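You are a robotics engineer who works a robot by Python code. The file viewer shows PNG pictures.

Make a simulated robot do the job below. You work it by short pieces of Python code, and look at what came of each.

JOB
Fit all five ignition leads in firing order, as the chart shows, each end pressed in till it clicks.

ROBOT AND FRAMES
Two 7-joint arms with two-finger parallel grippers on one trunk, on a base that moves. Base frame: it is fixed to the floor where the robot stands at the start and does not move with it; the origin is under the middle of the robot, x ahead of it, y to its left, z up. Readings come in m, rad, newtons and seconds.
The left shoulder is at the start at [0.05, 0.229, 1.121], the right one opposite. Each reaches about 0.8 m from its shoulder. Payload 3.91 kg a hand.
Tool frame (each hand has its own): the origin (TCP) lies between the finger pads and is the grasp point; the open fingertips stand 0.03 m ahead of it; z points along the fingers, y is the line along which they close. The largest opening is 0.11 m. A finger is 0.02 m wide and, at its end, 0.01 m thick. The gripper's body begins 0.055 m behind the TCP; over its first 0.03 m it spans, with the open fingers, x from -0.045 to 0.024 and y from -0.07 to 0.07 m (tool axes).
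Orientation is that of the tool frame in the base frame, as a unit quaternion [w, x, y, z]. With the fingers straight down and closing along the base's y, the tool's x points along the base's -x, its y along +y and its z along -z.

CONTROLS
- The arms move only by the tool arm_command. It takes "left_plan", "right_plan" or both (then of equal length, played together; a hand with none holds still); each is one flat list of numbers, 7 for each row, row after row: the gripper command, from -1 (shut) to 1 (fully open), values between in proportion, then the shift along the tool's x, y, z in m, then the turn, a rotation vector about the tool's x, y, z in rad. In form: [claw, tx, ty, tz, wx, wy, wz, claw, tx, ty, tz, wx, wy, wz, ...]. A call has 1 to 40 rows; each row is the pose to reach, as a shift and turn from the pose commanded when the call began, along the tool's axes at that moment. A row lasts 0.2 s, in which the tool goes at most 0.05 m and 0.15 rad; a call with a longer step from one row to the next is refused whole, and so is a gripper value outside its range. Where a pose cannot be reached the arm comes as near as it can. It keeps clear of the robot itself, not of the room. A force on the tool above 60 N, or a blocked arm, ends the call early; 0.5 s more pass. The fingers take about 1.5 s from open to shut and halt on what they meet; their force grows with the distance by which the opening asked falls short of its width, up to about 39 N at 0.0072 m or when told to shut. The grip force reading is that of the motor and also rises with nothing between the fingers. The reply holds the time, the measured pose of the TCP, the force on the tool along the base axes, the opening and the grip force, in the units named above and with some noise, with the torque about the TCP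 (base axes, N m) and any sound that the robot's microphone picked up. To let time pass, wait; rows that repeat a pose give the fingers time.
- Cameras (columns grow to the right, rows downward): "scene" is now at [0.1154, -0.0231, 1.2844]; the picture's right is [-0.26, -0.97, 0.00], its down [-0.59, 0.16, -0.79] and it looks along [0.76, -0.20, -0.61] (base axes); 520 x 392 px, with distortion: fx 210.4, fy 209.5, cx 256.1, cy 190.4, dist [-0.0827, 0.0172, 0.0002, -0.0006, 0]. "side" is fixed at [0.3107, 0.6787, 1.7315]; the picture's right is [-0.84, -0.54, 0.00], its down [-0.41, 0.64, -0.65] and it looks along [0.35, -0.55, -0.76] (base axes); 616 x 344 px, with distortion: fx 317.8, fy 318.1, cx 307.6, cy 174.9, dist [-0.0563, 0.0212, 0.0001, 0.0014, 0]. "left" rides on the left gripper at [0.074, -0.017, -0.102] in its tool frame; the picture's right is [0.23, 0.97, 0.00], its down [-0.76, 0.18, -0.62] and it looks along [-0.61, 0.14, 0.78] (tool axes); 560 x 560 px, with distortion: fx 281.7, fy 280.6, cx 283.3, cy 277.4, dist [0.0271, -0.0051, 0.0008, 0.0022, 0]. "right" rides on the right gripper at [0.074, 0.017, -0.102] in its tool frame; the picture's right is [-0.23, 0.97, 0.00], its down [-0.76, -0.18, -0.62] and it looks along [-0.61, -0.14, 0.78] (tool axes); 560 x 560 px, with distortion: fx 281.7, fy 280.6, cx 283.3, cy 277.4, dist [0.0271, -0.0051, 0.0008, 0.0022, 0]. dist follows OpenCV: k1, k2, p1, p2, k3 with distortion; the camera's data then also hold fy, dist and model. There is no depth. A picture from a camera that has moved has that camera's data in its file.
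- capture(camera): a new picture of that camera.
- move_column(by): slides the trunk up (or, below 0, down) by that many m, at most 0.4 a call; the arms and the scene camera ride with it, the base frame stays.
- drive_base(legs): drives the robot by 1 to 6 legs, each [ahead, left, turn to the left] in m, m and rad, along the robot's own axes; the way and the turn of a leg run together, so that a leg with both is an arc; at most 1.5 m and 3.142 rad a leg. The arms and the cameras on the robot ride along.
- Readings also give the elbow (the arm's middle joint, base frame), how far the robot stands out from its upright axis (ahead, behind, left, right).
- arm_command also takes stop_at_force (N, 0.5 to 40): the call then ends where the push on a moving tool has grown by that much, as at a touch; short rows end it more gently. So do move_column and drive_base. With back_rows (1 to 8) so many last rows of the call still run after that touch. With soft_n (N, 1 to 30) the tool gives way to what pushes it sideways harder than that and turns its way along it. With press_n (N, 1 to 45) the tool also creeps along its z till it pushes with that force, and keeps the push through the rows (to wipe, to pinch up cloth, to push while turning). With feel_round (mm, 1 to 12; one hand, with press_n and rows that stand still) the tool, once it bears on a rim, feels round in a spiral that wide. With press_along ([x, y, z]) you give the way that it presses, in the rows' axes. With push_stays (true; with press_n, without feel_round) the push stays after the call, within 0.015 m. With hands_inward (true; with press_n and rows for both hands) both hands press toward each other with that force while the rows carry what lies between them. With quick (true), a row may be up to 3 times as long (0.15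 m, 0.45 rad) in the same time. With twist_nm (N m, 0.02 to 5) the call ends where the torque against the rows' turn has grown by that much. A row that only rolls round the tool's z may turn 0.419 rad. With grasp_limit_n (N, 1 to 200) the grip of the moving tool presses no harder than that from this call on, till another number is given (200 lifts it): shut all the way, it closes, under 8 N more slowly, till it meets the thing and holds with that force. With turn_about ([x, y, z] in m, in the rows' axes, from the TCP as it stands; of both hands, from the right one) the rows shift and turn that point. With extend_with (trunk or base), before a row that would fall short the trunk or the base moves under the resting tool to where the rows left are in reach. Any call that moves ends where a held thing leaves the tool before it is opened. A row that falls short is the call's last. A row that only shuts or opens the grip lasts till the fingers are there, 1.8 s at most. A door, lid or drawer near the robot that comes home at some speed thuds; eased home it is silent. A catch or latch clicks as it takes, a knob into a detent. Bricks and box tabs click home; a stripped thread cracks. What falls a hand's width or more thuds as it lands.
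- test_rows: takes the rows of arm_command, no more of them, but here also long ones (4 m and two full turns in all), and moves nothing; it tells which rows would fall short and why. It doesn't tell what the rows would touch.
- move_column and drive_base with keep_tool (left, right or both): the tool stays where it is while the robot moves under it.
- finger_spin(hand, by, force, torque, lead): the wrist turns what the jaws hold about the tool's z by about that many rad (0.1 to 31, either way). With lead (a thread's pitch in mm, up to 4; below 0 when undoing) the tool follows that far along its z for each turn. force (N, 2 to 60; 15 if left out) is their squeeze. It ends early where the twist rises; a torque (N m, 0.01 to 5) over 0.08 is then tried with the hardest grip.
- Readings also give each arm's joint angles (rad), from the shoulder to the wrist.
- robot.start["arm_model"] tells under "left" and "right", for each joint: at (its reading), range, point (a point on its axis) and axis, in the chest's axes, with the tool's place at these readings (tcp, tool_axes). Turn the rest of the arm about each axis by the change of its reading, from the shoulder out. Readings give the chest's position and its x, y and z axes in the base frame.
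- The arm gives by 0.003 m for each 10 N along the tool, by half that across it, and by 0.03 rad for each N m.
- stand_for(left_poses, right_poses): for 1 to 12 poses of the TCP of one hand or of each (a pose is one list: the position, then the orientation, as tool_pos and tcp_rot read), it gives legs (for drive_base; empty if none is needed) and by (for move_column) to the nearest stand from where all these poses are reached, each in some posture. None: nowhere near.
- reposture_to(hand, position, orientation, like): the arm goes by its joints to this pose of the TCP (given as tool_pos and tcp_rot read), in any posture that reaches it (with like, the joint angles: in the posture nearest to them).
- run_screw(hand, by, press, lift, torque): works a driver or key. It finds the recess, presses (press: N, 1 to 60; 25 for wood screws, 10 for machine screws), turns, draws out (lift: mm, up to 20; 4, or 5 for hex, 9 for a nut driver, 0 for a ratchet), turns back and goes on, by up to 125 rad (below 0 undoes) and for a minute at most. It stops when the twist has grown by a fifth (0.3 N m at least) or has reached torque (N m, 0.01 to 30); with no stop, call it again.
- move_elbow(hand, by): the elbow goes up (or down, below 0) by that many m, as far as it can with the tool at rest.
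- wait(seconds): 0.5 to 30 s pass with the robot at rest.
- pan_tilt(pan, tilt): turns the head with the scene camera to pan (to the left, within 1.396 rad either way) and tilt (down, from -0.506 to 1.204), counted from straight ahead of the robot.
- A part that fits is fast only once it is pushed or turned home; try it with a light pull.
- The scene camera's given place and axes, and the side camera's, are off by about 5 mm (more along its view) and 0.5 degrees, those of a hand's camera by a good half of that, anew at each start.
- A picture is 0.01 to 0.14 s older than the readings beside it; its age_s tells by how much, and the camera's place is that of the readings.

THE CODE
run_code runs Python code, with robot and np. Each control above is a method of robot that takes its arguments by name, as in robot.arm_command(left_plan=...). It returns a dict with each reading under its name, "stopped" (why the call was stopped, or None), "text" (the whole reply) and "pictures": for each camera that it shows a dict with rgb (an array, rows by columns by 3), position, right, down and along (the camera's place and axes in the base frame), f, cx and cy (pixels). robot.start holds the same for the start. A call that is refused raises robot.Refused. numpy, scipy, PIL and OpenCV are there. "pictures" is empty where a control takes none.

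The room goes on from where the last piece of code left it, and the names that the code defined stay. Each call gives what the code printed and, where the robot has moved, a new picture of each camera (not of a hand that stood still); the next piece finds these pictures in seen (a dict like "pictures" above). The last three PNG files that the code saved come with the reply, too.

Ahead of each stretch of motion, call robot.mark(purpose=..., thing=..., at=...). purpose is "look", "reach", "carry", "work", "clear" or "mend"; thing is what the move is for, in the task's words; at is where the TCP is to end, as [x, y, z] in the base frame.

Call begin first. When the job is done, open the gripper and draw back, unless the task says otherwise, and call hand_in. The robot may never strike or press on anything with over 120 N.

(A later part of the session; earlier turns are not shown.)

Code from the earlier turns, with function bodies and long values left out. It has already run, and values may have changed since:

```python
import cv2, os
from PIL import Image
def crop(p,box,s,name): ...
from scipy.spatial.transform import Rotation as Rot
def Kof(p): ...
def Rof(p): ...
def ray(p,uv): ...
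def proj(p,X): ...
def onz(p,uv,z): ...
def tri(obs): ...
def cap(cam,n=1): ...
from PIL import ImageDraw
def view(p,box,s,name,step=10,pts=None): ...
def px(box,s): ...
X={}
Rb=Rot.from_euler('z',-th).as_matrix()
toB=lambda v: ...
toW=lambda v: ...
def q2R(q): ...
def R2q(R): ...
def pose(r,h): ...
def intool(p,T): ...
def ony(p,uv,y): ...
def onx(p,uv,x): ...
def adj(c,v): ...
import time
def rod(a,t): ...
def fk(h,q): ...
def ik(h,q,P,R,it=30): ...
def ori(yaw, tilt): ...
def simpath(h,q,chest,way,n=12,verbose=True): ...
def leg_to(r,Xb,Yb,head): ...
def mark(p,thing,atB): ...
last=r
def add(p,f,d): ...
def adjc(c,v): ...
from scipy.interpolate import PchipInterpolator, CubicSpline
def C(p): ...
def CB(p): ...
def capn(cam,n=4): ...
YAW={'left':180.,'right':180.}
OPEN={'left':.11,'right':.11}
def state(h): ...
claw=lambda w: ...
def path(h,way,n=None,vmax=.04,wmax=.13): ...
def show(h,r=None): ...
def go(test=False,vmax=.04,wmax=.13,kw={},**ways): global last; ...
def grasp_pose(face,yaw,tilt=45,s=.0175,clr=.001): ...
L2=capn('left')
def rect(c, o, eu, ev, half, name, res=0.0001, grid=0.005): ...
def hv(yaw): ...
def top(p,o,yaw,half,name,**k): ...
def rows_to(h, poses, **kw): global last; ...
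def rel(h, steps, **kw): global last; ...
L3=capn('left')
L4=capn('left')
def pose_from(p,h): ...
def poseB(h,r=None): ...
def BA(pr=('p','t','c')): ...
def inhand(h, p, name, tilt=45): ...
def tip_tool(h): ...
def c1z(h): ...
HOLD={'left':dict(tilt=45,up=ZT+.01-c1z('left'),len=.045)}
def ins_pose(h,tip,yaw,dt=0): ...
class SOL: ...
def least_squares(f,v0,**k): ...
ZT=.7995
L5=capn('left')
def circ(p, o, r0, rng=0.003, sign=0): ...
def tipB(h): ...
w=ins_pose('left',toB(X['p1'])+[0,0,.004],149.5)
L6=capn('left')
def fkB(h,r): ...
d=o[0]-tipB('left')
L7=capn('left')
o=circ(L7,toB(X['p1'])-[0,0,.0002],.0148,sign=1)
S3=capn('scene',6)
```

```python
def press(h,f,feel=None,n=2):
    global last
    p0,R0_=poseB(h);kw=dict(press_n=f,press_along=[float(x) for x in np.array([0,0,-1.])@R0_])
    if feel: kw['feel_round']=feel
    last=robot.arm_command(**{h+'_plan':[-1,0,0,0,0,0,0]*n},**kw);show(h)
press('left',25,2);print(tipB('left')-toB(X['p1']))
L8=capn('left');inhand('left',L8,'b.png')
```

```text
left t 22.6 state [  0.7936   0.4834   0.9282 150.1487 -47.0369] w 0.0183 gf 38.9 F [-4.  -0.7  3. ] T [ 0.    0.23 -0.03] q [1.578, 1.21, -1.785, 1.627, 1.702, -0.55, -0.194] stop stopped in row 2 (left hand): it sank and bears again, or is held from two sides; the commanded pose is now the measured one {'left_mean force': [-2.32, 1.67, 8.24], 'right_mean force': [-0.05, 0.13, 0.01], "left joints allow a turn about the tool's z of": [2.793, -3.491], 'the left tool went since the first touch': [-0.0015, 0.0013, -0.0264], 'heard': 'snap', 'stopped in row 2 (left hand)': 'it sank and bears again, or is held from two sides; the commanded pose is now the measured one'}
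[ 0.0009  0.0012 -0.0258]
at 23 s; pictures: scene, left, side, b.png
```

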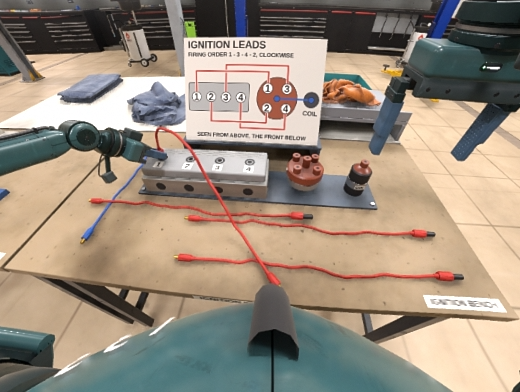

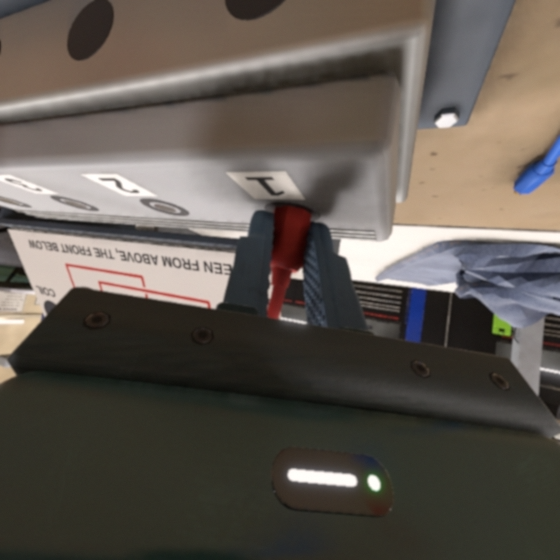

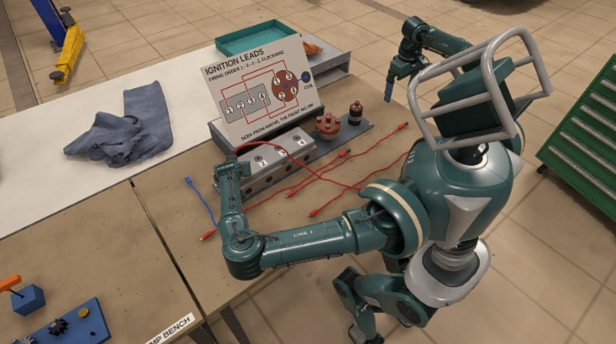

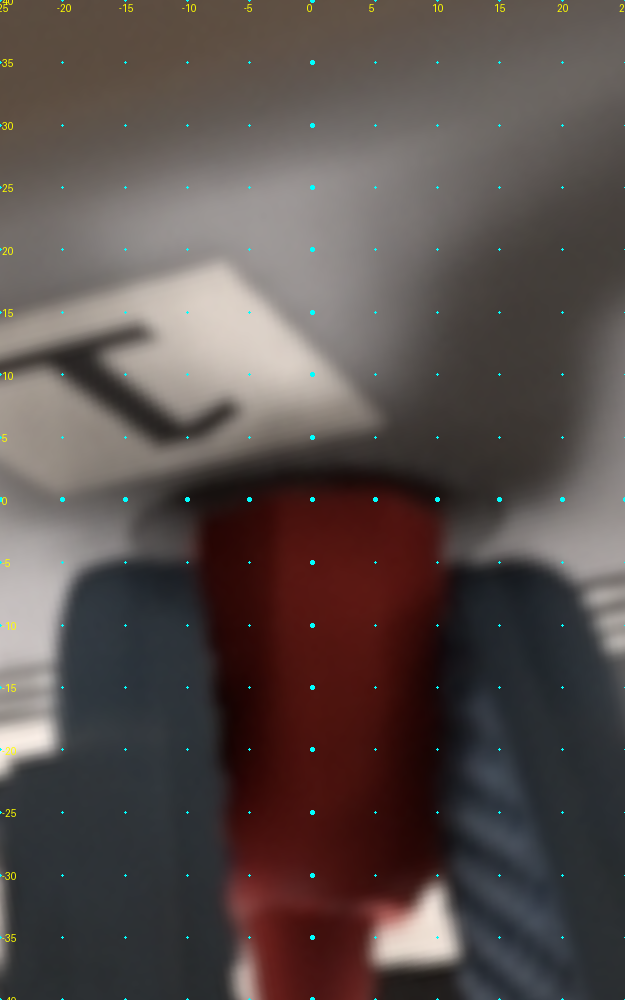

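```python
def tug(h,thing,up=.0025):
    z0=fkB(h,last)[0][2];f0=last[h+'_ft_force'][2]
    mark('work',thing+', light pull',state(h)[:3]+[0,0,.001])
    rel(h,[[0,0,z,0] for z in np.arange(.0005,up+1e-6,.0005)],stop_at_force=float(max(f0,0)+4.5))
    print('rise',fkB(h,last)[0][2]-z0)
tug('left','lead 1, plug end')
S4=capn('scene',6);D4=capn('side',6);view(S4,(220,230,320,310),10,'a.png');view(D4,(320,160,390,215),14,'b.png')
```

```text
left t 23.8 state [  0.794    0.4825   0.9292 150.0219 -46.8846] w 0.0183 gf 39.1 F [-3.9  0.5 -1.6] T [ 0.04  0.2  -0.05] q [1.58, 1.208, -1.784, 1.628, 1.702, -0.553, -0.192] stop None {"left joints allow a turn about the tool's z of": [2.793, -3.142]}
rise -0.0008937241060767986
at 24 s; pictures: scene, side, a.png, b.png
```

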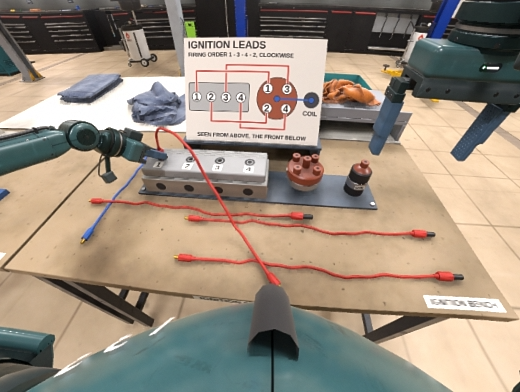

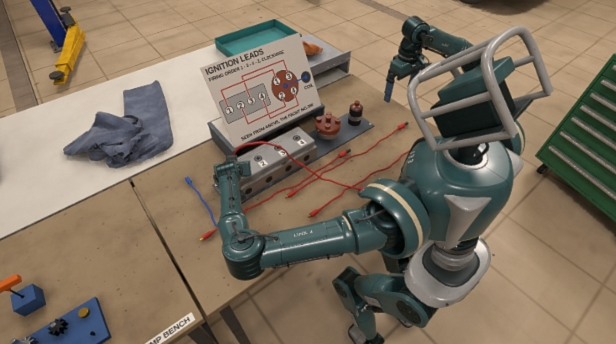

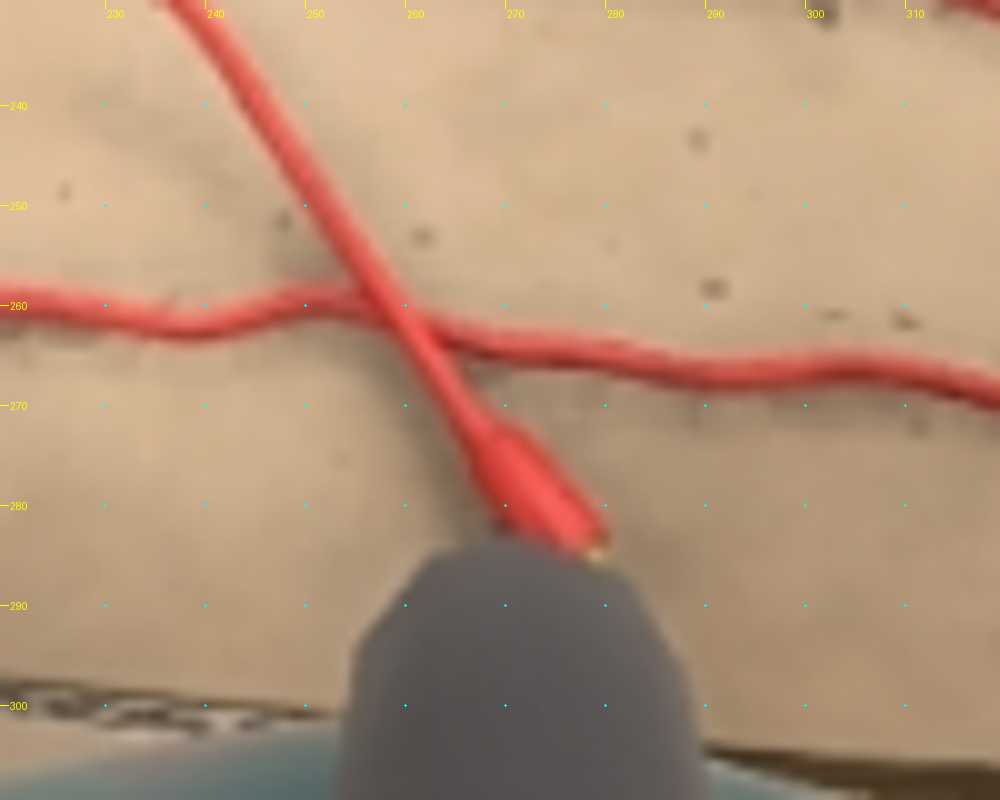

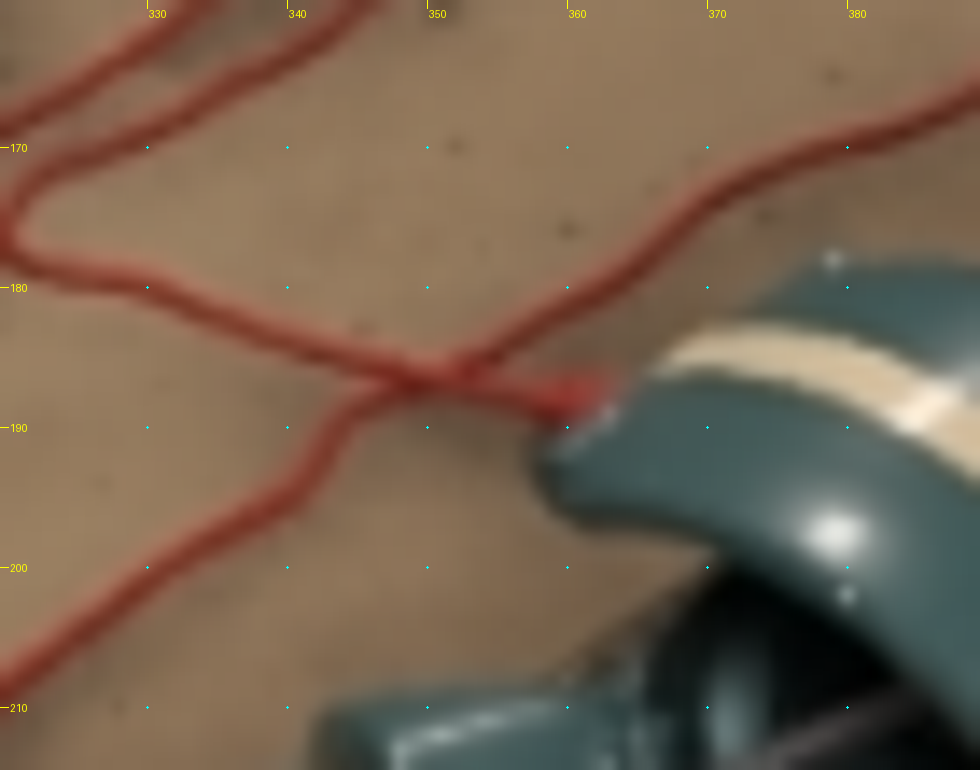

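```python
rel('left',[[0,0,z,0] for z in(.0005,.001,.0015)],stop_at_force=4);print(fkB('left',last)[0])
bk=tri([(CB(S4),(268.2,273.6)),(CB(D4),(358.5,188.2))]);print(bk)
fc=onz(CB(S4),(277.3,284.2),ZT+.008);print(fc,onz(CB(S4),(268.2,273.6),ZT+.008));d=fc-bk[0];print(np.degrees(np.arctan2(d[1],d[0]))%360,np.linalg.norm(d))
view(S4,(140,110,300,300),5,'a.png');view(D4,(225,120,375,210),7,'b.png')
```

```text
left t 24.6 state [  0.7941   0.4824   0.9292 149.9995 -46.8019] w 0.0183 gf 39.4 F [-4.  -1.  -1.7] T [-0.01  0.23 -0.02] q [1.58, 1.208, -1.784, 1.628, 1.7, -0.555, -0.192] stop None {"left joints allow a turn about the tool's z of": [2.793, -3.142]}
[0.7942 0.4826 0.9259]
(array([0.5262, 0.1355, 0.8065]), [array([-0. , -0.3]), array([0.1, 0.2])])
[0.503  0.1144 0.8075] [0.525  0.1354 0.8075]
222.25928065633784 0.03138862940726573
at 25 s; pictures: scene, side, a.png, b.png
```

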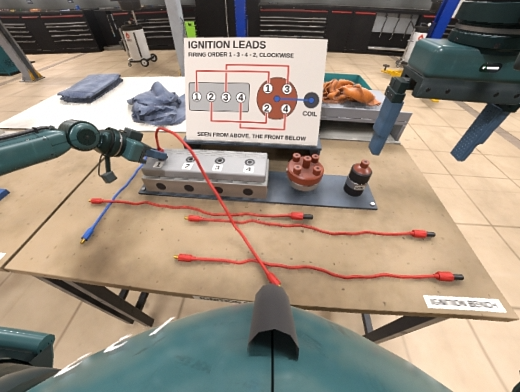

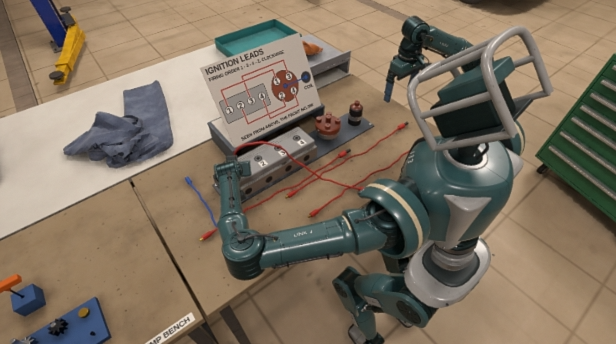

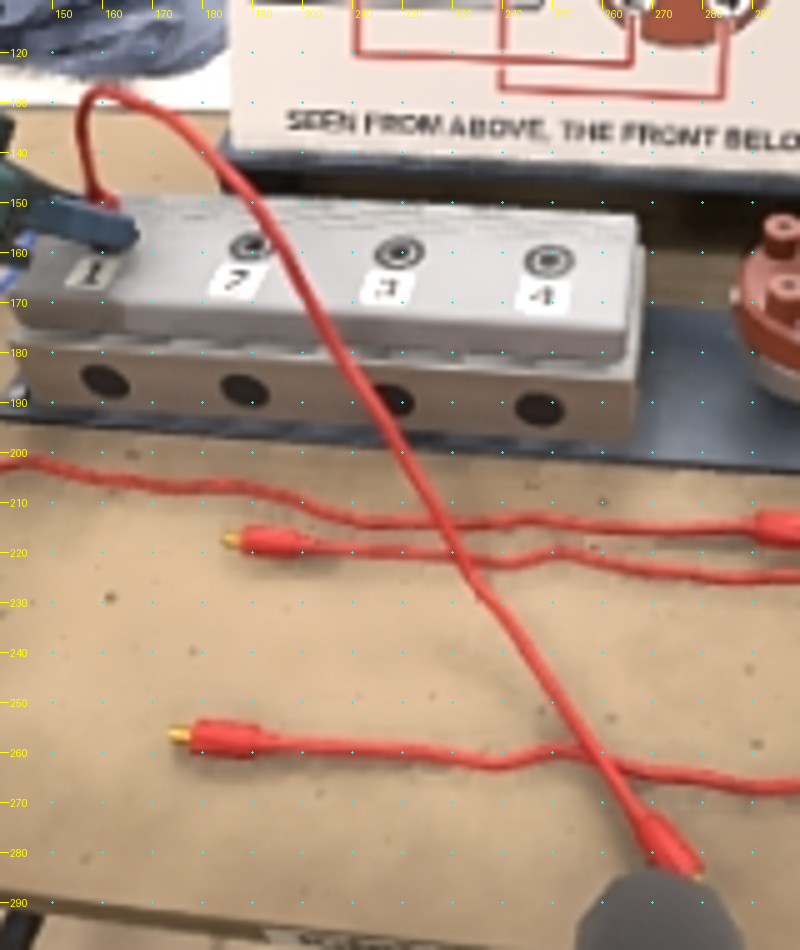

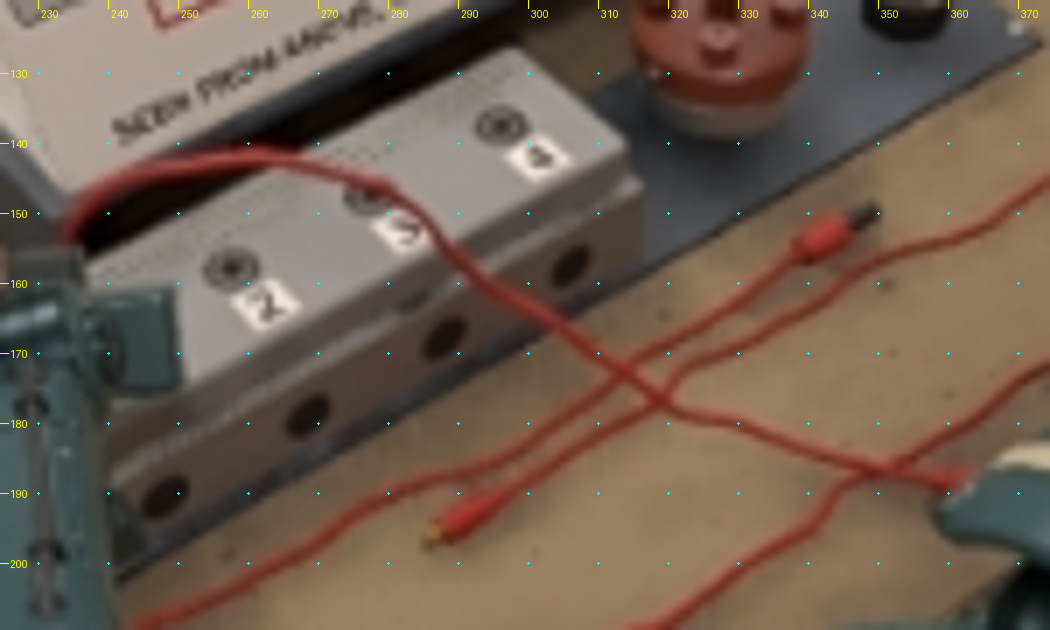

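```python
rel('left',[[0,0,z,0] for z in(.001,.002,.003,.004,.005)],stop_at_force=3.5);print(fkB('left',last)[0],tipB('left')-toB(X['p1']))
g=grasp_pose([.503,.1144],222,s=.018)
wayL=[[.745,.512,.965,150,-42,.036],[.59,.39,1.0,182,0,.034],[*(g[:3]+[0,0,.045]),222,45,.03]]
go(test=True,left=wayL)
```

```text
left t 25.8 state [  0.7938   0.4837   0.9269 149.9774 -46.4594] w 0.0183 gf 39.0 F [-2.9 -0.6 -1.9] T [0.   0.17 0.  ] q [1.58, 1.206, -1.78, 1.625, 1.7, -0.564, -0.19] stop stopped in row 3 (left hand): the force on the tool changed by as much as was asked; the commanded pose now lies on the row's line, as far along as the tool got {"left joints allow a turn about the tool's z of": [2.793, -3.142], 'stopped in row 3 (left hand)': "the force on the tool changed by as much as was asked; the commanded pose now lies on the row's line, as far along as the tool got"}
[0.7945 0.4829 0.9265] [ 0.0005  0.0018 -0.0273]
19 rows every row is in reach
at 26 s; pictures: scene, side
```

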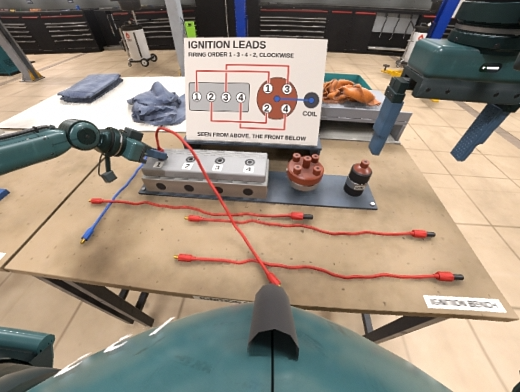

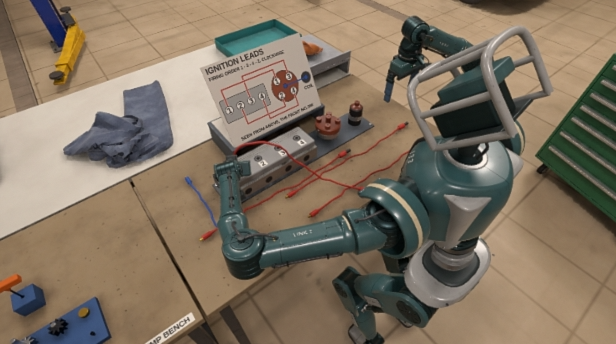

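```python
def go(test=False,vmax=.04,wmax=.13,kw={},rel_open=None,**ways):
    global last
    old=dict(OPEN)
    if rel_open: OPEN.update(rel_open)
    n=max(len(path(h,w,None,vmax,wmax)[0]) for h,w in ways.items());args={};ends={}
    for h,w in ways.items():
        rows,ends[h]=path(h,w,n,vmax,wmax)
        if rel_open: rows=np.r_[[[claw(OPEN[h]),0,0,0,0,0,0]],rows]
        args[h+'_plan']=[float(x) for x in rows.ravel()]
    if test: OPEN.update(old);print(n,'rows',robot.test_rows(**args)['text']);return
    last=robot.arm_command(**args,**kw)
    for h in ways: YAW[h]=ends[h][3];OPEN[h]=ends[h][5];show(h)
def poseB(h,r=None):
    a=pose_from(robot.capture(camera=h)['pictures'][h],h);b=pose(last,h);c=fkB(h,last)
    return .4*a[0]+.4*toB(b[0])+.2*c[0],Rot.from_matrix([a[1],Rb.T@b[1],c[1]]).mean().as_matrix()
def tipP(h,p):
    P_,R=pose_from(p,h);return P_+R@tip_tool(h)
mark('clear','lead 1, plug end',state('left')[:3]);rel('left',[[0,0,0,.036]])
mark('reach','lead 1, cap end',wayL[-1][:3]);go(left=wayL)
L9=capn('left');top(L9,[.503,.1144,ZT+.008],222,(.035,.05),'a.png')
```

```text
left t 26.5 state [  0.7954   0.4834   0.9277 150.0617 -47.2215] w 0.0361 gf 0.1 F [-0.3 -0.3  0.1] T [-0.    0.01  0.  ] q [1.573, 1.208, -1.777, 1.623, 1.71, -0.55, -0.201] stop None {'left_mean force': [-0.74, 0.14, -0.42], 'right_mean force': [-0.08, 0.17, 0.24], "left joints allow a turn about the tool's z of": [2.793, -3.142]}
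left t 30.9 state [  0.5286   0.1365   0.8713 222.1695  44.9152] w 0.03 gf 0.1 F [-0.3 -0.3 -0.8] T [0. 0. 0.] q [1.41, 0.52, -1.751, 1.836, 2.147, -1.061, 1.794] stop None {"left joints allow a turn about the tool's z of": [4.887, -1.745]}
at 31 s; pictures: scene, left, side, a.png
```

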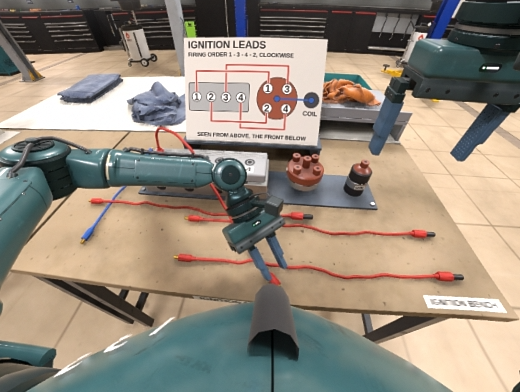

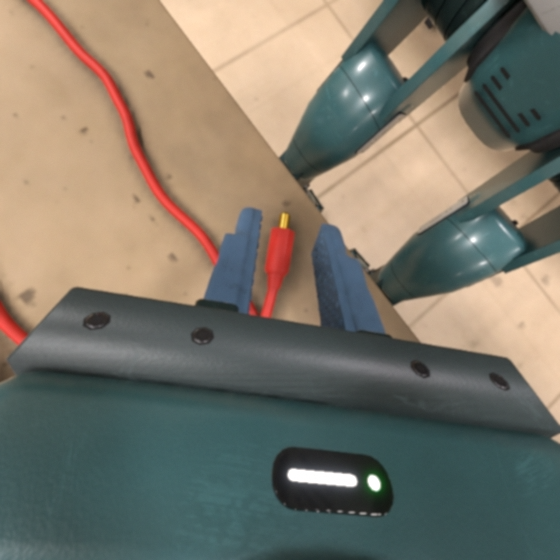

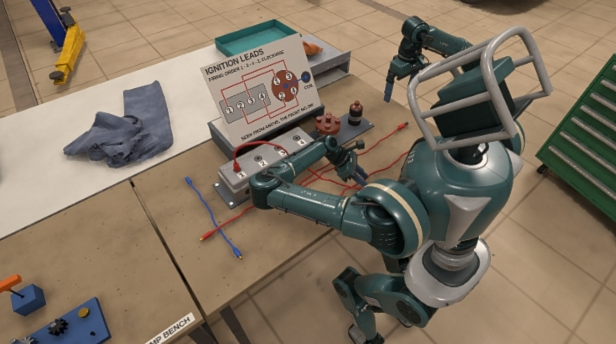

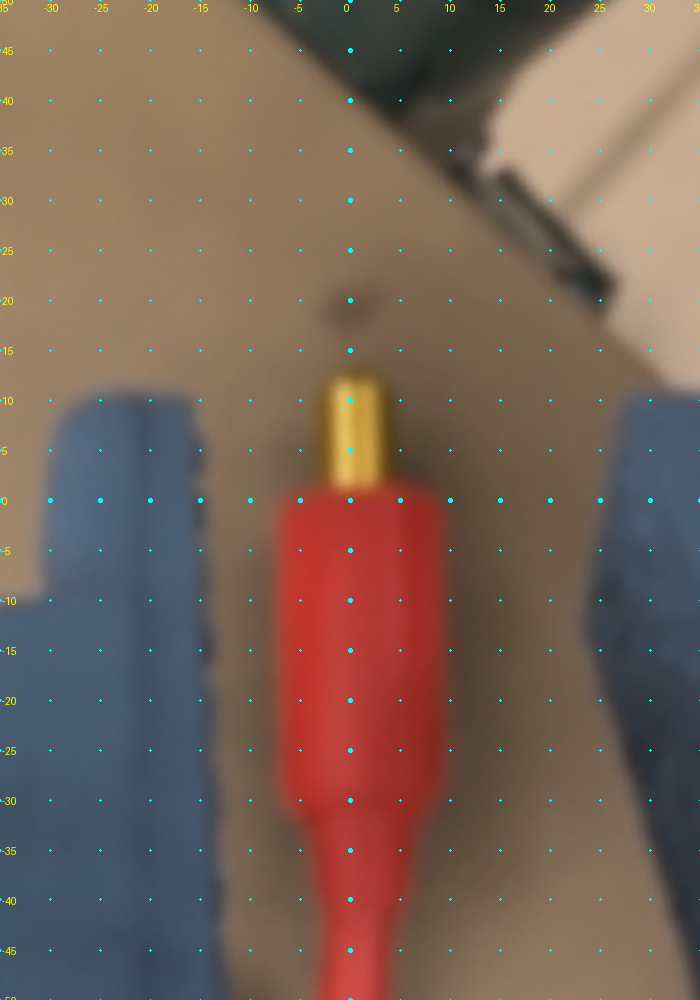

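```python
def grab(h,thing,face,yaw,rad,tilt=45,s=.018,op=None,clr=.0003):
    g=grasp_pose(face,yaw,tilt,s,clr);op=op or OPEN[h];mark('reach',thing,g[:3]);s0=state(h);H=s0[2]-g[2]
    dz=list(np.arange(H-.0048,.009,-.0048))+[.006,.0035,.002,.001,0]
    rows=[]
    for d in dz:
        k=min(1,(H-d)/max(.005,H-.022));w=s0+(g-s0)*k;w[2]=g[2]+d;rows.append([*w,op])
    rows_to(h,rows,stop_at_force=4)
    rel(h,[[0,0,.0005 if last['stopped'] else 0,0]])
    HOLD[h]=dict(tilt=tilt,up=ZT+rad-c1z(h),len=s+(.026 if rad>.009 else .012),y=.0004 if h=='left' else 0);print(HOLD[h])
face=np.array([.503,.1144,0])+hv(132)*.0011-hv(222)*.0003
grab('left','lead 1, cap end',face,223,.008)
L10=capn('left');inhand('left',L10,'a.png')
```

```text
left t 33.6 state [  0.5258   0.1371   0.8281 223.2182  44.9225] w 0.03 gf 0.0 F [ 0.2 -0.   0.2] T [-0.03 -0.02  0.02] q [1.344, 0.504, -1.808, 1.789, 2.103, -0.995, 1.742] stop None {"left joints allow a turn about the tool's z of": [4.887, -1.745]}
left t 34.3 state [  0.5258   0.1371   0.8281 223.2193  44.9118] w 0.0146 gf 39.3 F [ 0.1 -1.   1.1] T [ 0.   -0.03  0.01] q [1.344, 0.504, -1.808, 1.789, 2.103, -0.995, 1.742] stop None {'left_mean force': [-0.04, 0.0, 0.34], 'right_mean force': [0.11, 0.14, 0.23], "left joints allow a turn about the tool's z of": [4.887, -1.745]}
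{'tilt': 45, 'up': np.float64(0.0077356663468642894), 'len': 0.03, 'y': 0.0004}
at 34 s; pictures: scene, left, side, a.png
```

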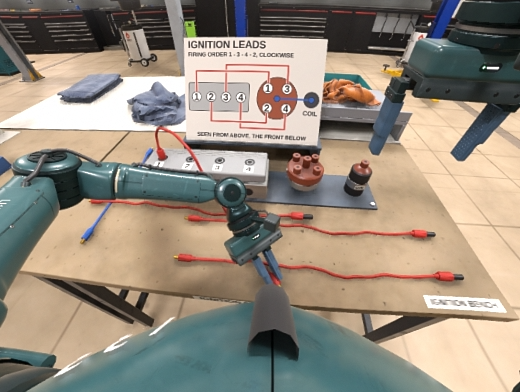

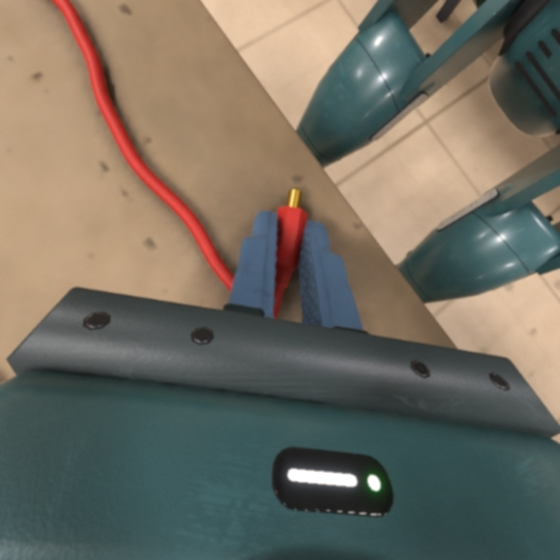

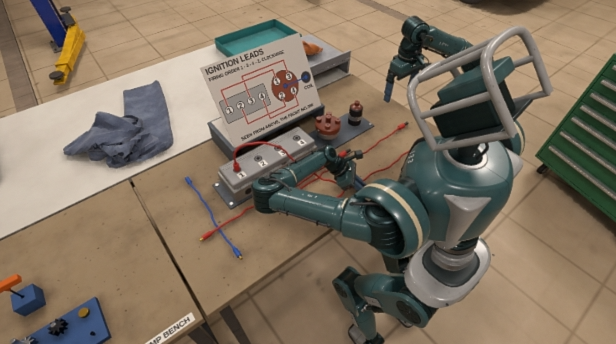

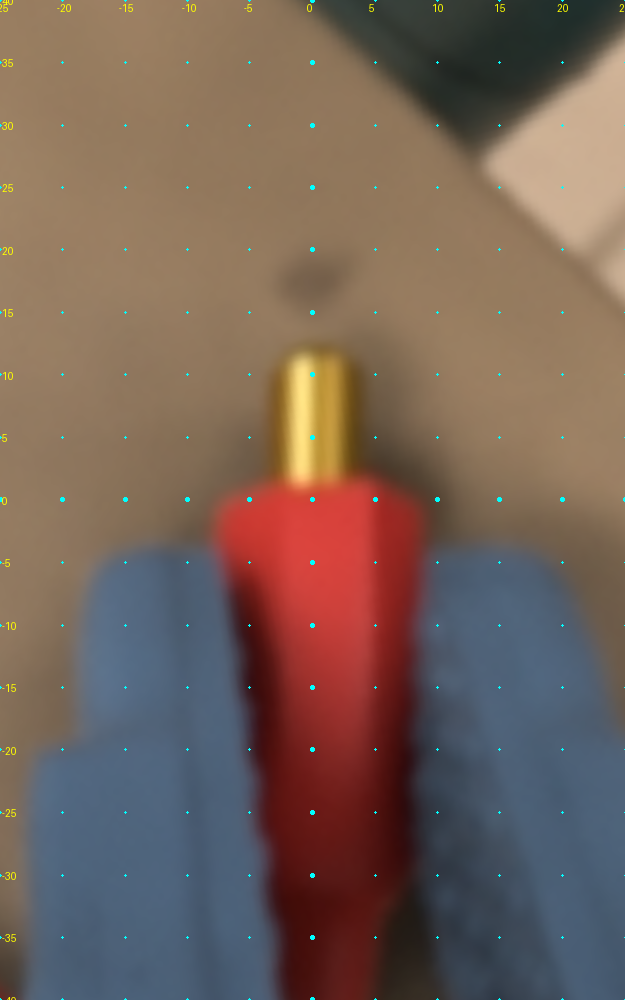

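```python
HOLD['left']['len']=.031
def dense(pts,n=300):
    pts=np.array(pts,float);u=np.r_[0,np.cumsum(np.linalg.norm(np.diff(pts,axis=0),axis=1))];return CubicSpline(u,pts)(np.linspace(0,u[-1],n))
from scipy.optimize import least_squares as lsq
from scipy.spatial import cKDTree
def fit3d(views,init,N=28,fix=(0,-1)):
    x0=dense(init,N);Ts=[(c,cKDTree(dense(p,1500))) for c,p in views]
    def f(v):
        x=v.reshape(-1,3);l=np.linalg.norm(np.diff(x,axis=0),axis=1)
        return np.concatenate([T.query(proj(c,x))[0] for c,T in Ts]+[(l-l.mean())/.001,(np.diff(x,2,axis=0)/.008).ravel()]+[(x[i]-x0[i])/.001 for i in fix])
    s=lsq(f,x0.ravel(),x_scale=.01,max_nfev=200,diff_step=None);return s.x.reshape(-1,3)
f1=px((140,110),5);f2=px((225,120),7)
pS=[f1(*p) for p in[(101,203),(85,150),(82,115),(100,92),(140,103),(180,122),(220,165),(260,210),(300,280),(340,352),(380,415),(420,480),(455,540),(480,592),(520,640),(570,720),(620,795),(641,820)]]
pD=[f2(*p) for p in[(72,300),(72,240),(85,205),(130,175),(200,160),(255,154),(320,170),(385,190),(430,228),(480,280),(560,325),(620,370),(675,414),(740,422),(820,452),(890,470),(940,480)]]
def match3d(c1,p1,c2,p2,n=120):
    a=dense(p1,n);b=dense(p2,n);da_=np.array([ray(c1,u)[1] for u in a]);db_=np.array([ray(c2,u)[1] for u in b]);w=c2['position']-c1['position']
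    cr=np.cross(da_[:,None],db_[None]);Dm=abs(cr@w)/np.linalg.norm(cr,axis=2);A=np.full((n+1,n+1),1e9);A[0,0]=0;pen=.001
    for i in range(n):
        for j in range(n): A[i+1,j+1]=Dm[i,j]+min(A[i,j],A[i,j+1]+pen,A[i+1,j]+pen)
    i=j=n;out=[]
    while i>0 and j>0:
        out.append(tri([(c1,a[i-1]),(c2,b[j-1])])[0]);k=np.argmin([A[i-1,j-1],A[i-1,j]+pen,A[i,j-1]+pen]);i-=k!=2;j-=k!=1
    return np.array(out[::-1])
cA=match3d(CB(S4),pS,CB(D4),pD);cs=np.r_[cA[::6],cA[-1:]];print(cs,np.linalg.norm(np.diff(cs,axis=0),axis=1).sum())
import importlib.util;print([ (m,bool(importlib.util.find_spec(m))) for m in('matplotlib','numba')],os.cpu_count())
```

```text
[[0.8137 0.4721 0.9233]
 [0.8107 0.4687 0.9576]
 [0.8067 0.4571 0.9883]
 [0.7961 0.4365 1.0046]
 [0.779  0.417  1.0136]
 [0.7649 0.3963 1.0164]
 [0.7574 0.3735 1.0066]
 [0.7416 0.3553 0.9983]
 [0.7286 0.3365 0.9857]
 [0.7197 0.3239 0.9666]
 [0.714  0.3143 0.9443]
 [0.7048 0.3029 0.9227]
 [0.6887 0.2875 0.9073]
 [0.6753 0.2722 0.8919]
 [0.6629 0.258  0.8738]
 [0.652  0.2446 0.8514]
 [0.6376 0.2321 0.8323]
 [0.6142 0.2169 0.8354]
 [0.599  0.1981 0.8281]
 [0.5824 0.1826 0.8178]
 [0.5598 0.1678 0.8154]
 [0.5412 0.1527 0.8134]
 [0.5245 0.1366 0.8102]
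 [0.5245 0.1366 0.8102]] 0.5885316565126758
[('matplotlib', False), ('numba', False)] 2
at 34 s; pictures: none, as the robot has not moved
```

```python
RC=.0035
def crs(a,b): return np.stack([a[...,1]*b[...,2]-a[...,2]*b[...,1],a[...,2]*b[...,0]-a[...,0]*b[...,2],a[...,0]*b[...,1]-a[...,1]*b[...,0]],-1)
def segseg(P,Q,A,B):
    d1=(Q-P)[:,None];d2=(B-A)[None];r=P[:,None]-A[None];a=(d1*d1).sum(-1);e=(d2*d2).sum(-1)+1e-12;f=(d2*r).sum(-1);c=(d1*r).sum(-1);b=(d1*d2).sum(-1)
    s=np.clip((b*f-c*e)/(a*e-b*b+1e-14),0,1);t=np.clip((b*s+f)/e,0,1);s=np.clip((b*t-c)/a,0,1)
    return s,t,r+d1*s[...,None]-d2*t[...,None]
SOCK={k:toB(X[k]) for k in('p1','p2','p3','p4','tRL','tRR','tFL','tFR','tC','coil')}
BOX=[([.75,.158,.7],[.872,.523,.868]),([.76,.162,.7],[.862,.519,.895]),([.892,0,.7],[1.1,.435,.903])]
STAT=[(SOCK[k]-[0,0,.03],SOCK[k]-[0,0,.008],.011) for k in('tRL','tRR','tFL','tFR','tC','coil')]
def handcaps(P,R):
    L_=[((0,.016,.022),(0,.016,-.055),.01),((0,-.016,.022),(0,-.016,-.055),.01),((-.023,-.035,-.078),(-.023,.035,-.078),.025),((0,-.035,-.078),(0,.035,-.078),.025),((0,0,-.11),(0,0,-.2),.04),((.08,0,-.11),(.03,0,-.125),.017)]
    return [(P+R@np.array(a),P+R@np.array(b),r_) for a,b,r_ in L_]
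class Rod:
    def __init__(s,pts,L=.58,ell=.13,n=26,mu=.5):
        pts=np.array(pts,float);c=dense(pts[1:-1],400);u=np.r_[0,np.cumsum(np.linalg.norm(np.diff(c,axis=0),axis=1))]
        c=np.array([np.interp(np.linspace(0,u[-1],n+1),u,c[:,k]) for k in range(3)]).T
        s.x=np.r_[pts[:1],c,pts[-1:]];s.l=np.r_[.031,[L/n]*n,.031];s.B=ell**3;s.L=L;s.mu=mu;s.GJ=1.
        s.m=np.r_[.1,.1,[L/n]*(n-1),.1,.1];s.r=np.r_[.009,.009,[RC]*(n-1),.009,.009];s.cl={};s.Th=0;s.off=None;s.N=np.zeros(n+3)
    def copy(s):
        import copy;return copy.deepcopy(s)
    def ang(s,t):
        u=s.cl[0][2].copy()
        for i in range(len(t)-1): u=u-(u@t[i+1])/(1+t[i]@t[i+1])*(t[i]+t[i+1])
        v=s.cl[1][2];return np.arctan2(np.cross(u,v)@t[-1],u@v)
    def relax(s,caps,it=12):
        n=len(s.x);x=s.x;xp=x.copy();free=np.ones(n,bool)
        for e,(f_,b_,d_) in s.cl.items():
            i,j=(0,1) if e==0 else (n-1,n-2);x[i]=f_;x[j]=b_;free[[i,j]]=False
        D=(np.eye(n,k=1)-np.eye(n))[:-1];T=D/s.l[:,None];K2=np.diff(T,axis=0);Kb=s.B/s.l[2]*K2.T@K2;H0=np.kron(Kb,np.eye(3));fi=np.repeat(free,3)
        caps=STAT+caps;A=np.array([c[0] for c in caps]);Bq=np.array([c[1] for c in caps]);rr=np.array([c[2] for c in caps])+RC;ks=1500.;kc=200.
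        mask=np.triu(np.ones((n-1,n-1),bool),3)
        for k in range(it):
            e=np.diff(x,axis=0);ln=np.linalg.norm(e,axis=1);t=e/ln[:,None];g=Kb@x;g[:,2]+=s.m
            ten=ks*(ln-s.l);g+=D.T@(ten[:,None]*t);J=(D[:,:,None]*t[:,None,:]).reshape(n-1,-1);H=H0+ks*J.T@J+np.kron(D.T@(D*(np.maximum(ten,0)/ln)[:,None]),np.eye(3))
            if len(s.cl)==2:
                a=s.ang(t)
                if s.off is None: s.off=a-s.Th
                s.Th+=(a-s.off-s.Th+np.pi)%(2*np.pi)-np.pi
                kb=2*crs(t[:-1],t[1:])/(1+(t[:-1]*t[1:]).sum(1))[:,None];z=np.zeros((1,3))
                g+=s.GJ*s.B*s.Th/s.L*(D.T@((np.r_[z,kb]+np.r_[kb,z])/(2*ln[:,None])))
            dl=[(x[:,2]-ZT,np.tile([0,0,1.],(n,1)))]
            for lo,hi in BOX:
                c=(np.array(lo)+hi)/2;q=abs(x-c)-(np.array(hi)-lo)/2;qp=np.maximum(q,0);d=np.linalg.norm(qp,axis=1);ins=d==0
                qp[ins]=np.eye(3)[q[ins].argmax(1)];dl.append((np.where(ins,q.max(1),d),qp/np.linalg.norm(qp,axis=1)[:,None]*np.sign(x-c)))
            for c,r_,zt in((SOCK['tC'],.052,.887),(SOCK['coil'],.026,.9)):
                v=(x-c)*[1,1,0];rd=np.linalg.norm(v,axis=1)+1e-9;q=np.c_[rd-r_,x[:,2]-zt];qp=np.maximum(q,0);d=np.linalg.norm(qp,axis=1);ins=d==0;qp[ins]=np.eye(2)[q[ins].argmax(1)];qp/=np.linalg.norm(qp,axis=1)[:,None]
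                dl.append((np.where(ins,q.max(1),d),v/rd[:,None]*qp[:,:1]+qp[:,1:]*[0,0,1]))
            nc=np.array([-.885,0,.466]);dl.append((np.where((x[:,1]>.008)&(x[:,1]<.43)&(x[:,2]>.9),(x-[.907,0,.903])@nc,1),np.tile(nc,(n,1))))
            rowsJ=[];pen=[];Nn=np.zeros(n)
            for d,nr in dl:
                for i in np.nonzero((d<s.r)&free)[0]:
                    j=np.zeros((n,3));j[i]=nr[i];rowsJ.append(j.ravel());pen.append(s.r[i]-d[i]);Nn[i]+=kc*pen[-1]
            ss,tt,v=segseg(x[:-1],x[1:],np.r_[x[:-1],A],np.r_[x[1:],Bq]);d=np.linalg.norm(v,axis=2)+1e-9;pp=np.r_[[2*RC]*(n-1),rr]-d;pp[:,:n-1][~mask]=-1;pp[~(free[:-1]&free[1:])]=-1
            for i,j_ in zip(*np.nonzero(pp>0)):
                j=np.zeros((n,3));nr=v[i,j_]/d[i,j_];j[i]+=nr*(1-ss[i,j_]);j[i+1]+=nr*ss[i,j_]
                if j_<n-1: j[j_]-=nr*(1-tt[i,j_]);j[j_+1]-=nr*tt[i,j_]
                rowsJ.append(j.ravel());pen.append(pp[i,j_])
            u=x-xp;cf=s.mu*np.minimum(s.N,.3)/np.sqrt((u*u).sum(1)+(1e-3 if k<2 else 5e-5)**2);g=(g+cf[:,None]*u).ravel();H[np.diag_indices(3*n)]+=np.repeat(cf+.3,3)
            if pen: Jc=np.array(rowsJ);g-=kc*Jc.T@np.array(pen);H+=kc*Jc.T@Jc
            dx=np.zeros(3*n);dx[fi]=-np.linalg.solve(H[np.ix_(fi,fi)],g[fi]);dx=dx.reshape(-1,3);mx=np.linalg.norm(dx,axis=1).max();x+=dx*min(1,.004/mx)
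            if mx<5e-5:break
        s.N=.5*s.N+.5*Nn
    def caps(s): return [(a,b,r_) for a,b,r_ in zip(s.x[:-1],s.x[1:],np.r_[.009,[RC]*(len(s.x)-3),.009])]
    def hold(s,e,face,yaw,pitch):
        # pitch: 0 lying, 90 tip down
        R=ori(yaw,45-pitch);a=R@[.7071,0,.7071];up=R@[.7071,0,-.7071];s.cl[e]=(np.array(face,float),face-a*.031,up)
        return handcaps(face-a*.019-up*.008-R@[-.01,0,.03],R)
    def end(s,e):
        f,b=(s.x[0],s.x[1]) if e==0 else (s.x[-1],s.x[-2]);d=f-b;return np.r_[f,np.degrees(np.arctan2(d[1],d[0]))%360,np.degrees(np.arctan2(-d[2],np.hypot(*d[:2])))]
    def move(s,e,way,caps=[],rel_=True):
        W=np.array(way,float);d=np.diff(W,axis=0);u=np.r_[0,np.cumsum(np.maximum(np.linalg.norm(d[:,:3],axis=1)/.005,np.linalg.norm(d[:,3:],axis=1)/2.5))];f=PchipInterpolator(u,W);s.tr=[]
        for k,w in enumerate(f(np.linspace(0,u[-1],int(u[-1])+2))):
            s.relax(caps+s.hold(e,w[:3],w[3],w[4]),8)
            if k%15==0:s.tr.append(s.x.copy())
        if rel_:
            for k in range(12): s.relax(caps,10)
        return s
def draw(items,name,hands=[],sc=1000):
    im=Image.new('RGB',(int(1.25*sc),int(1.05*sc)),'white');d=ImageDraw.Draw(im)
    T=lambda p:((.82-p[1])*sc,(1.03-p[0])*sc);F=lambda p:((.82-p[1])*sc,(1.83-p[2])*sc)
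    d.rectangle([T([1.03,.787]),T([.463,-.39])],outline='brown')
    for lo,hi in BOX: d.rectangle([T(hi),T(lo)],outline='gray');d.rectangle([F(hi),F([0,lo[1],.8])],outline='gray')
    for k,p in SOCK.items():
        for V in(T,F): x,y=V(p);d.ellipse([x-8,y-8,x+8,y+8],outline='black')
    for a,b,r_ in hands:
        for V in(T,F):
            d.line([V(a),V(b)],fill=(170,220,220),width=int(2*r_*sc))
            for q in(a,b): x,y=V(q);d.ellipse([x-r_*sc,y-r_*sc,x+r_*sc,y+r_*sc],fill=(170,220,220))
    for x,col,wd in items:
        for V in(T,F): d.line([V(p) for p in x],fill=col,width=wd)
    im.save(name)
t0=time.time();its=[(cA,'black',3)];RA={}
for ell,col in((.1,'green'),(.125,'blue'),(.15,'red'),(.19,'orange')):
    a=Rod(np.r_[[SOCK['p1']],cA[::6],[[.503,.1144,.808]]],ell=ell);a.hold(0,SOCK['p1'],150,90)
    for k in range(25): a.relax([],10)
    its.append((a.x,col,2));RA[ell]=a;print(ell,a.x[:,2].max(),a.end(1))
draw(its,'a.png');print(time.time()-t0)
```

```text
0.1 0.9737407388185333 [  0.4862   0.0975   0.8083 220.7305  -1.4646]
0.125 0.9703354865093415 [  0.4795   0.0916   0.8083 216.6022  -1.8711]
0.15 0.9770133364564627 [  0.4723   0.0777   0.8084 216.0697  -3.0462]
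0.19 1.0039314910604034 [  0.4769   0.0751   0.8069 229.9597  19.4863]
0.39584827423095703
at 34 s; pictures: a.png
```

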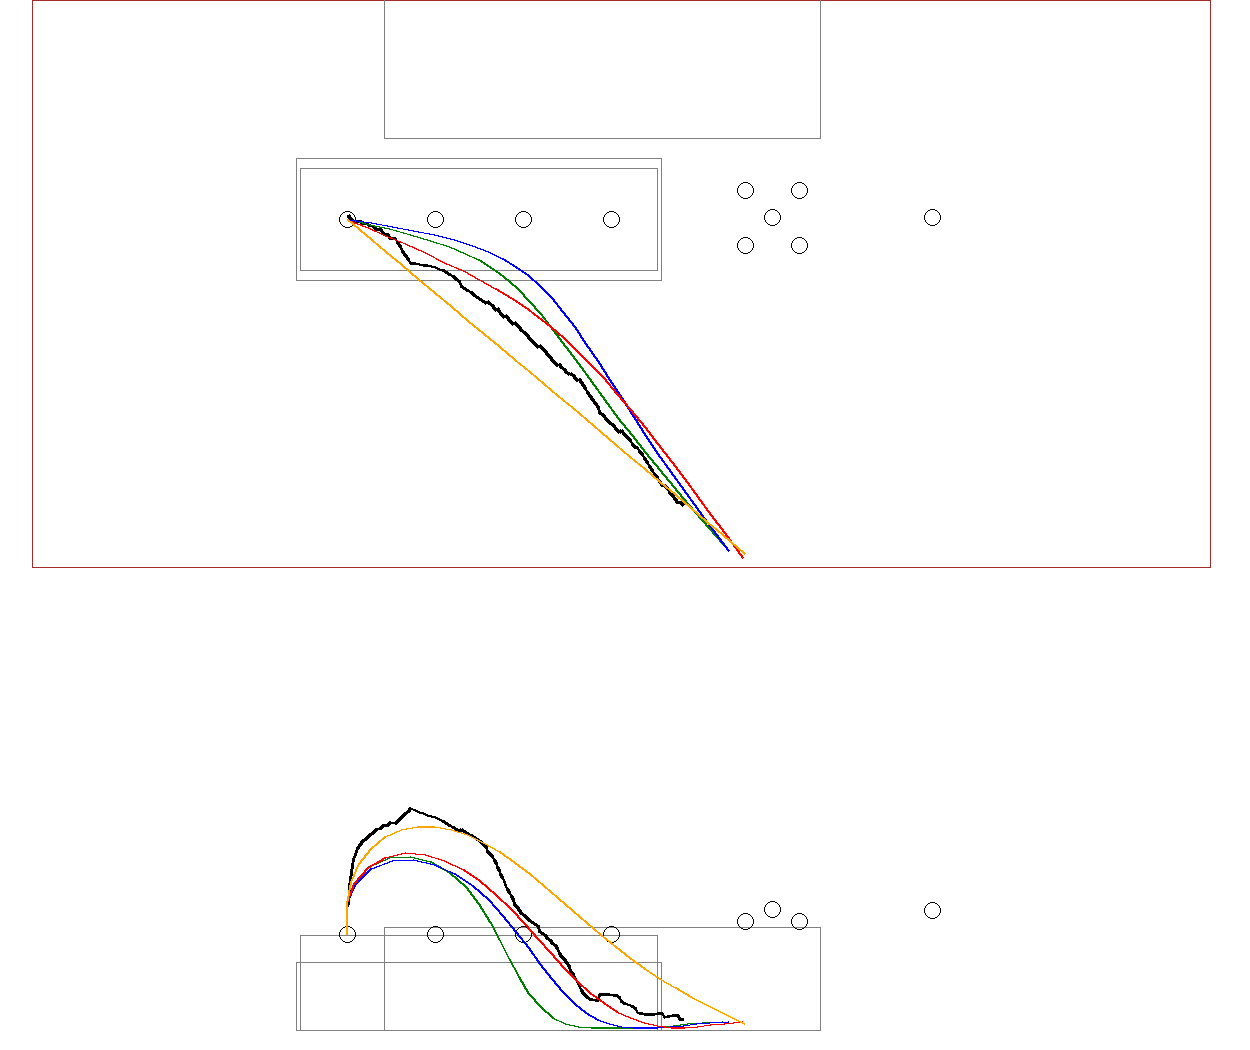

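```python
BL=.046
def mk(pts,ell=.16,tot=.635,mu=1.):
    pts=np.array(pts,float);c=dense(pts,400);u=np.r_[0,np.cumsum(np.linalg.norm(np.diff(c,axis=0),axis=1))];n=int(round((tot-2*BL)/.022))
    a=Rod(np.r_[c[:1],c[40:-40:10],c[-1:]],L=tot-2*BL,ell=ell,n=n,mu=mu);a.l[[0,-1]]=BL;uu=np.r_[0,np.cumsum(a.l)]/tot*u[-1]
    a.x=np.array([np.interp(uu,u,c[:,k]) for k in range(3)]).T;a.m[[0,-1]]=.2;a.m[[1,-2]]=.12;a.N=a.m.copy();return a
def hold(s,e,face,yaw,pitch):
    R=ori(yaw,45-pitch);a=R@[.7071,0,.7071];up=R@[.7071,0,-.7071];s.cl[e]=(np.array(face,float),face-a*BL,up)
    return handcaps(face-a*.019-up*.008-R@[-.01,0,.03],R)
Rod.hold=hold
its=[(cA,'black',3)];RA={}
for ell,col in((.12,'green'),(.14,'blue'),(.16,'red'),(.18,'orange')):
    a=mk(np.r_[[SOCK['p1']],cA[:-6:12],[[.503,.1144,.808]]],ell=ell);a.hold(0,SOCK['p1'],150,90)
    for k in range(10): a.relax([],10)
    its.append((a.x.copy(),col,2));RA[ell]=a;print(ell,a.x[:,2].max(),a.end(1))
draw(its,'a.png')
# check the sign of the twist gradient
a=RA[.16].copy();a.hold(1,a.x[-1],223,0);x=a.x.copy()
def tt_(x): e=np.diff(x,axis=0);return e/np.linalg.norm(e,axis=1)[:,None]
t=tt_(x);ln=np.linalg.norm(np.diff(x,axis=0),axis=1);kb=2*crs(t[:-1],t[1:])/(1+(t[:-1]*t[1:]).sum(1))[:,None];z=np.zeros((1,3));n=len(x);D=(np.eye(n,k=1)-np.eye(n))[:-1]
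G=D.T@((np.r_[z,kb]+np.r_[kb,z])/(2*ln[:,None]));x2=x.copy();x2[6,0]+=1e-6;print(G[6,0],(a.ang(tt_(x2))-a.ang(t))/1e-6)
its=[]
for ell in(.13,.16):
  for yw,col in((120,'green'),(180,'blue'),(220,'red')):
    a=RA[.16].copy();a.B=ell**3;a.move(1,[[.503,.114,.808,223,0],[.52,.112,.87,220,10],[.68,.09,.98,(223+yw)/2,55],[*(SOCK['tRL']+[0,0,.035]),yw,90],[*SOCK['tRL'],yw,90]])
    its.append((a.x,col,2 if ell<.15 else 4));print(ell,yw,a.Th)
draw(its,'b.png')
```

```text
0.12 0.983006684648753 [  0.5026   0.1144   0.8079 223.5751  -0.687 ]
0.14 0.9878012552882253 [  0.5009   0.1158   0.808  219.3893  -1.4403]
0.16 1.0009772041858493 [  0.5019   0.1141   0.807  214.323    0.9014]
0.18 1.01848007676012 [  0.5013   0.1136   0.8064 212.427   21.8348]
1.5783257281027492 1.5785374493093585
0.13 120 2.456716211799589
0.13 180 1.5408338471535261
0.13 220 0.8629296460321285
0.16 120 2.5961590031285047
0.16 180 1.5625093597698982
0.16 220 0.8719696707300435
at 34 s; pictures: a.png, b.png
```

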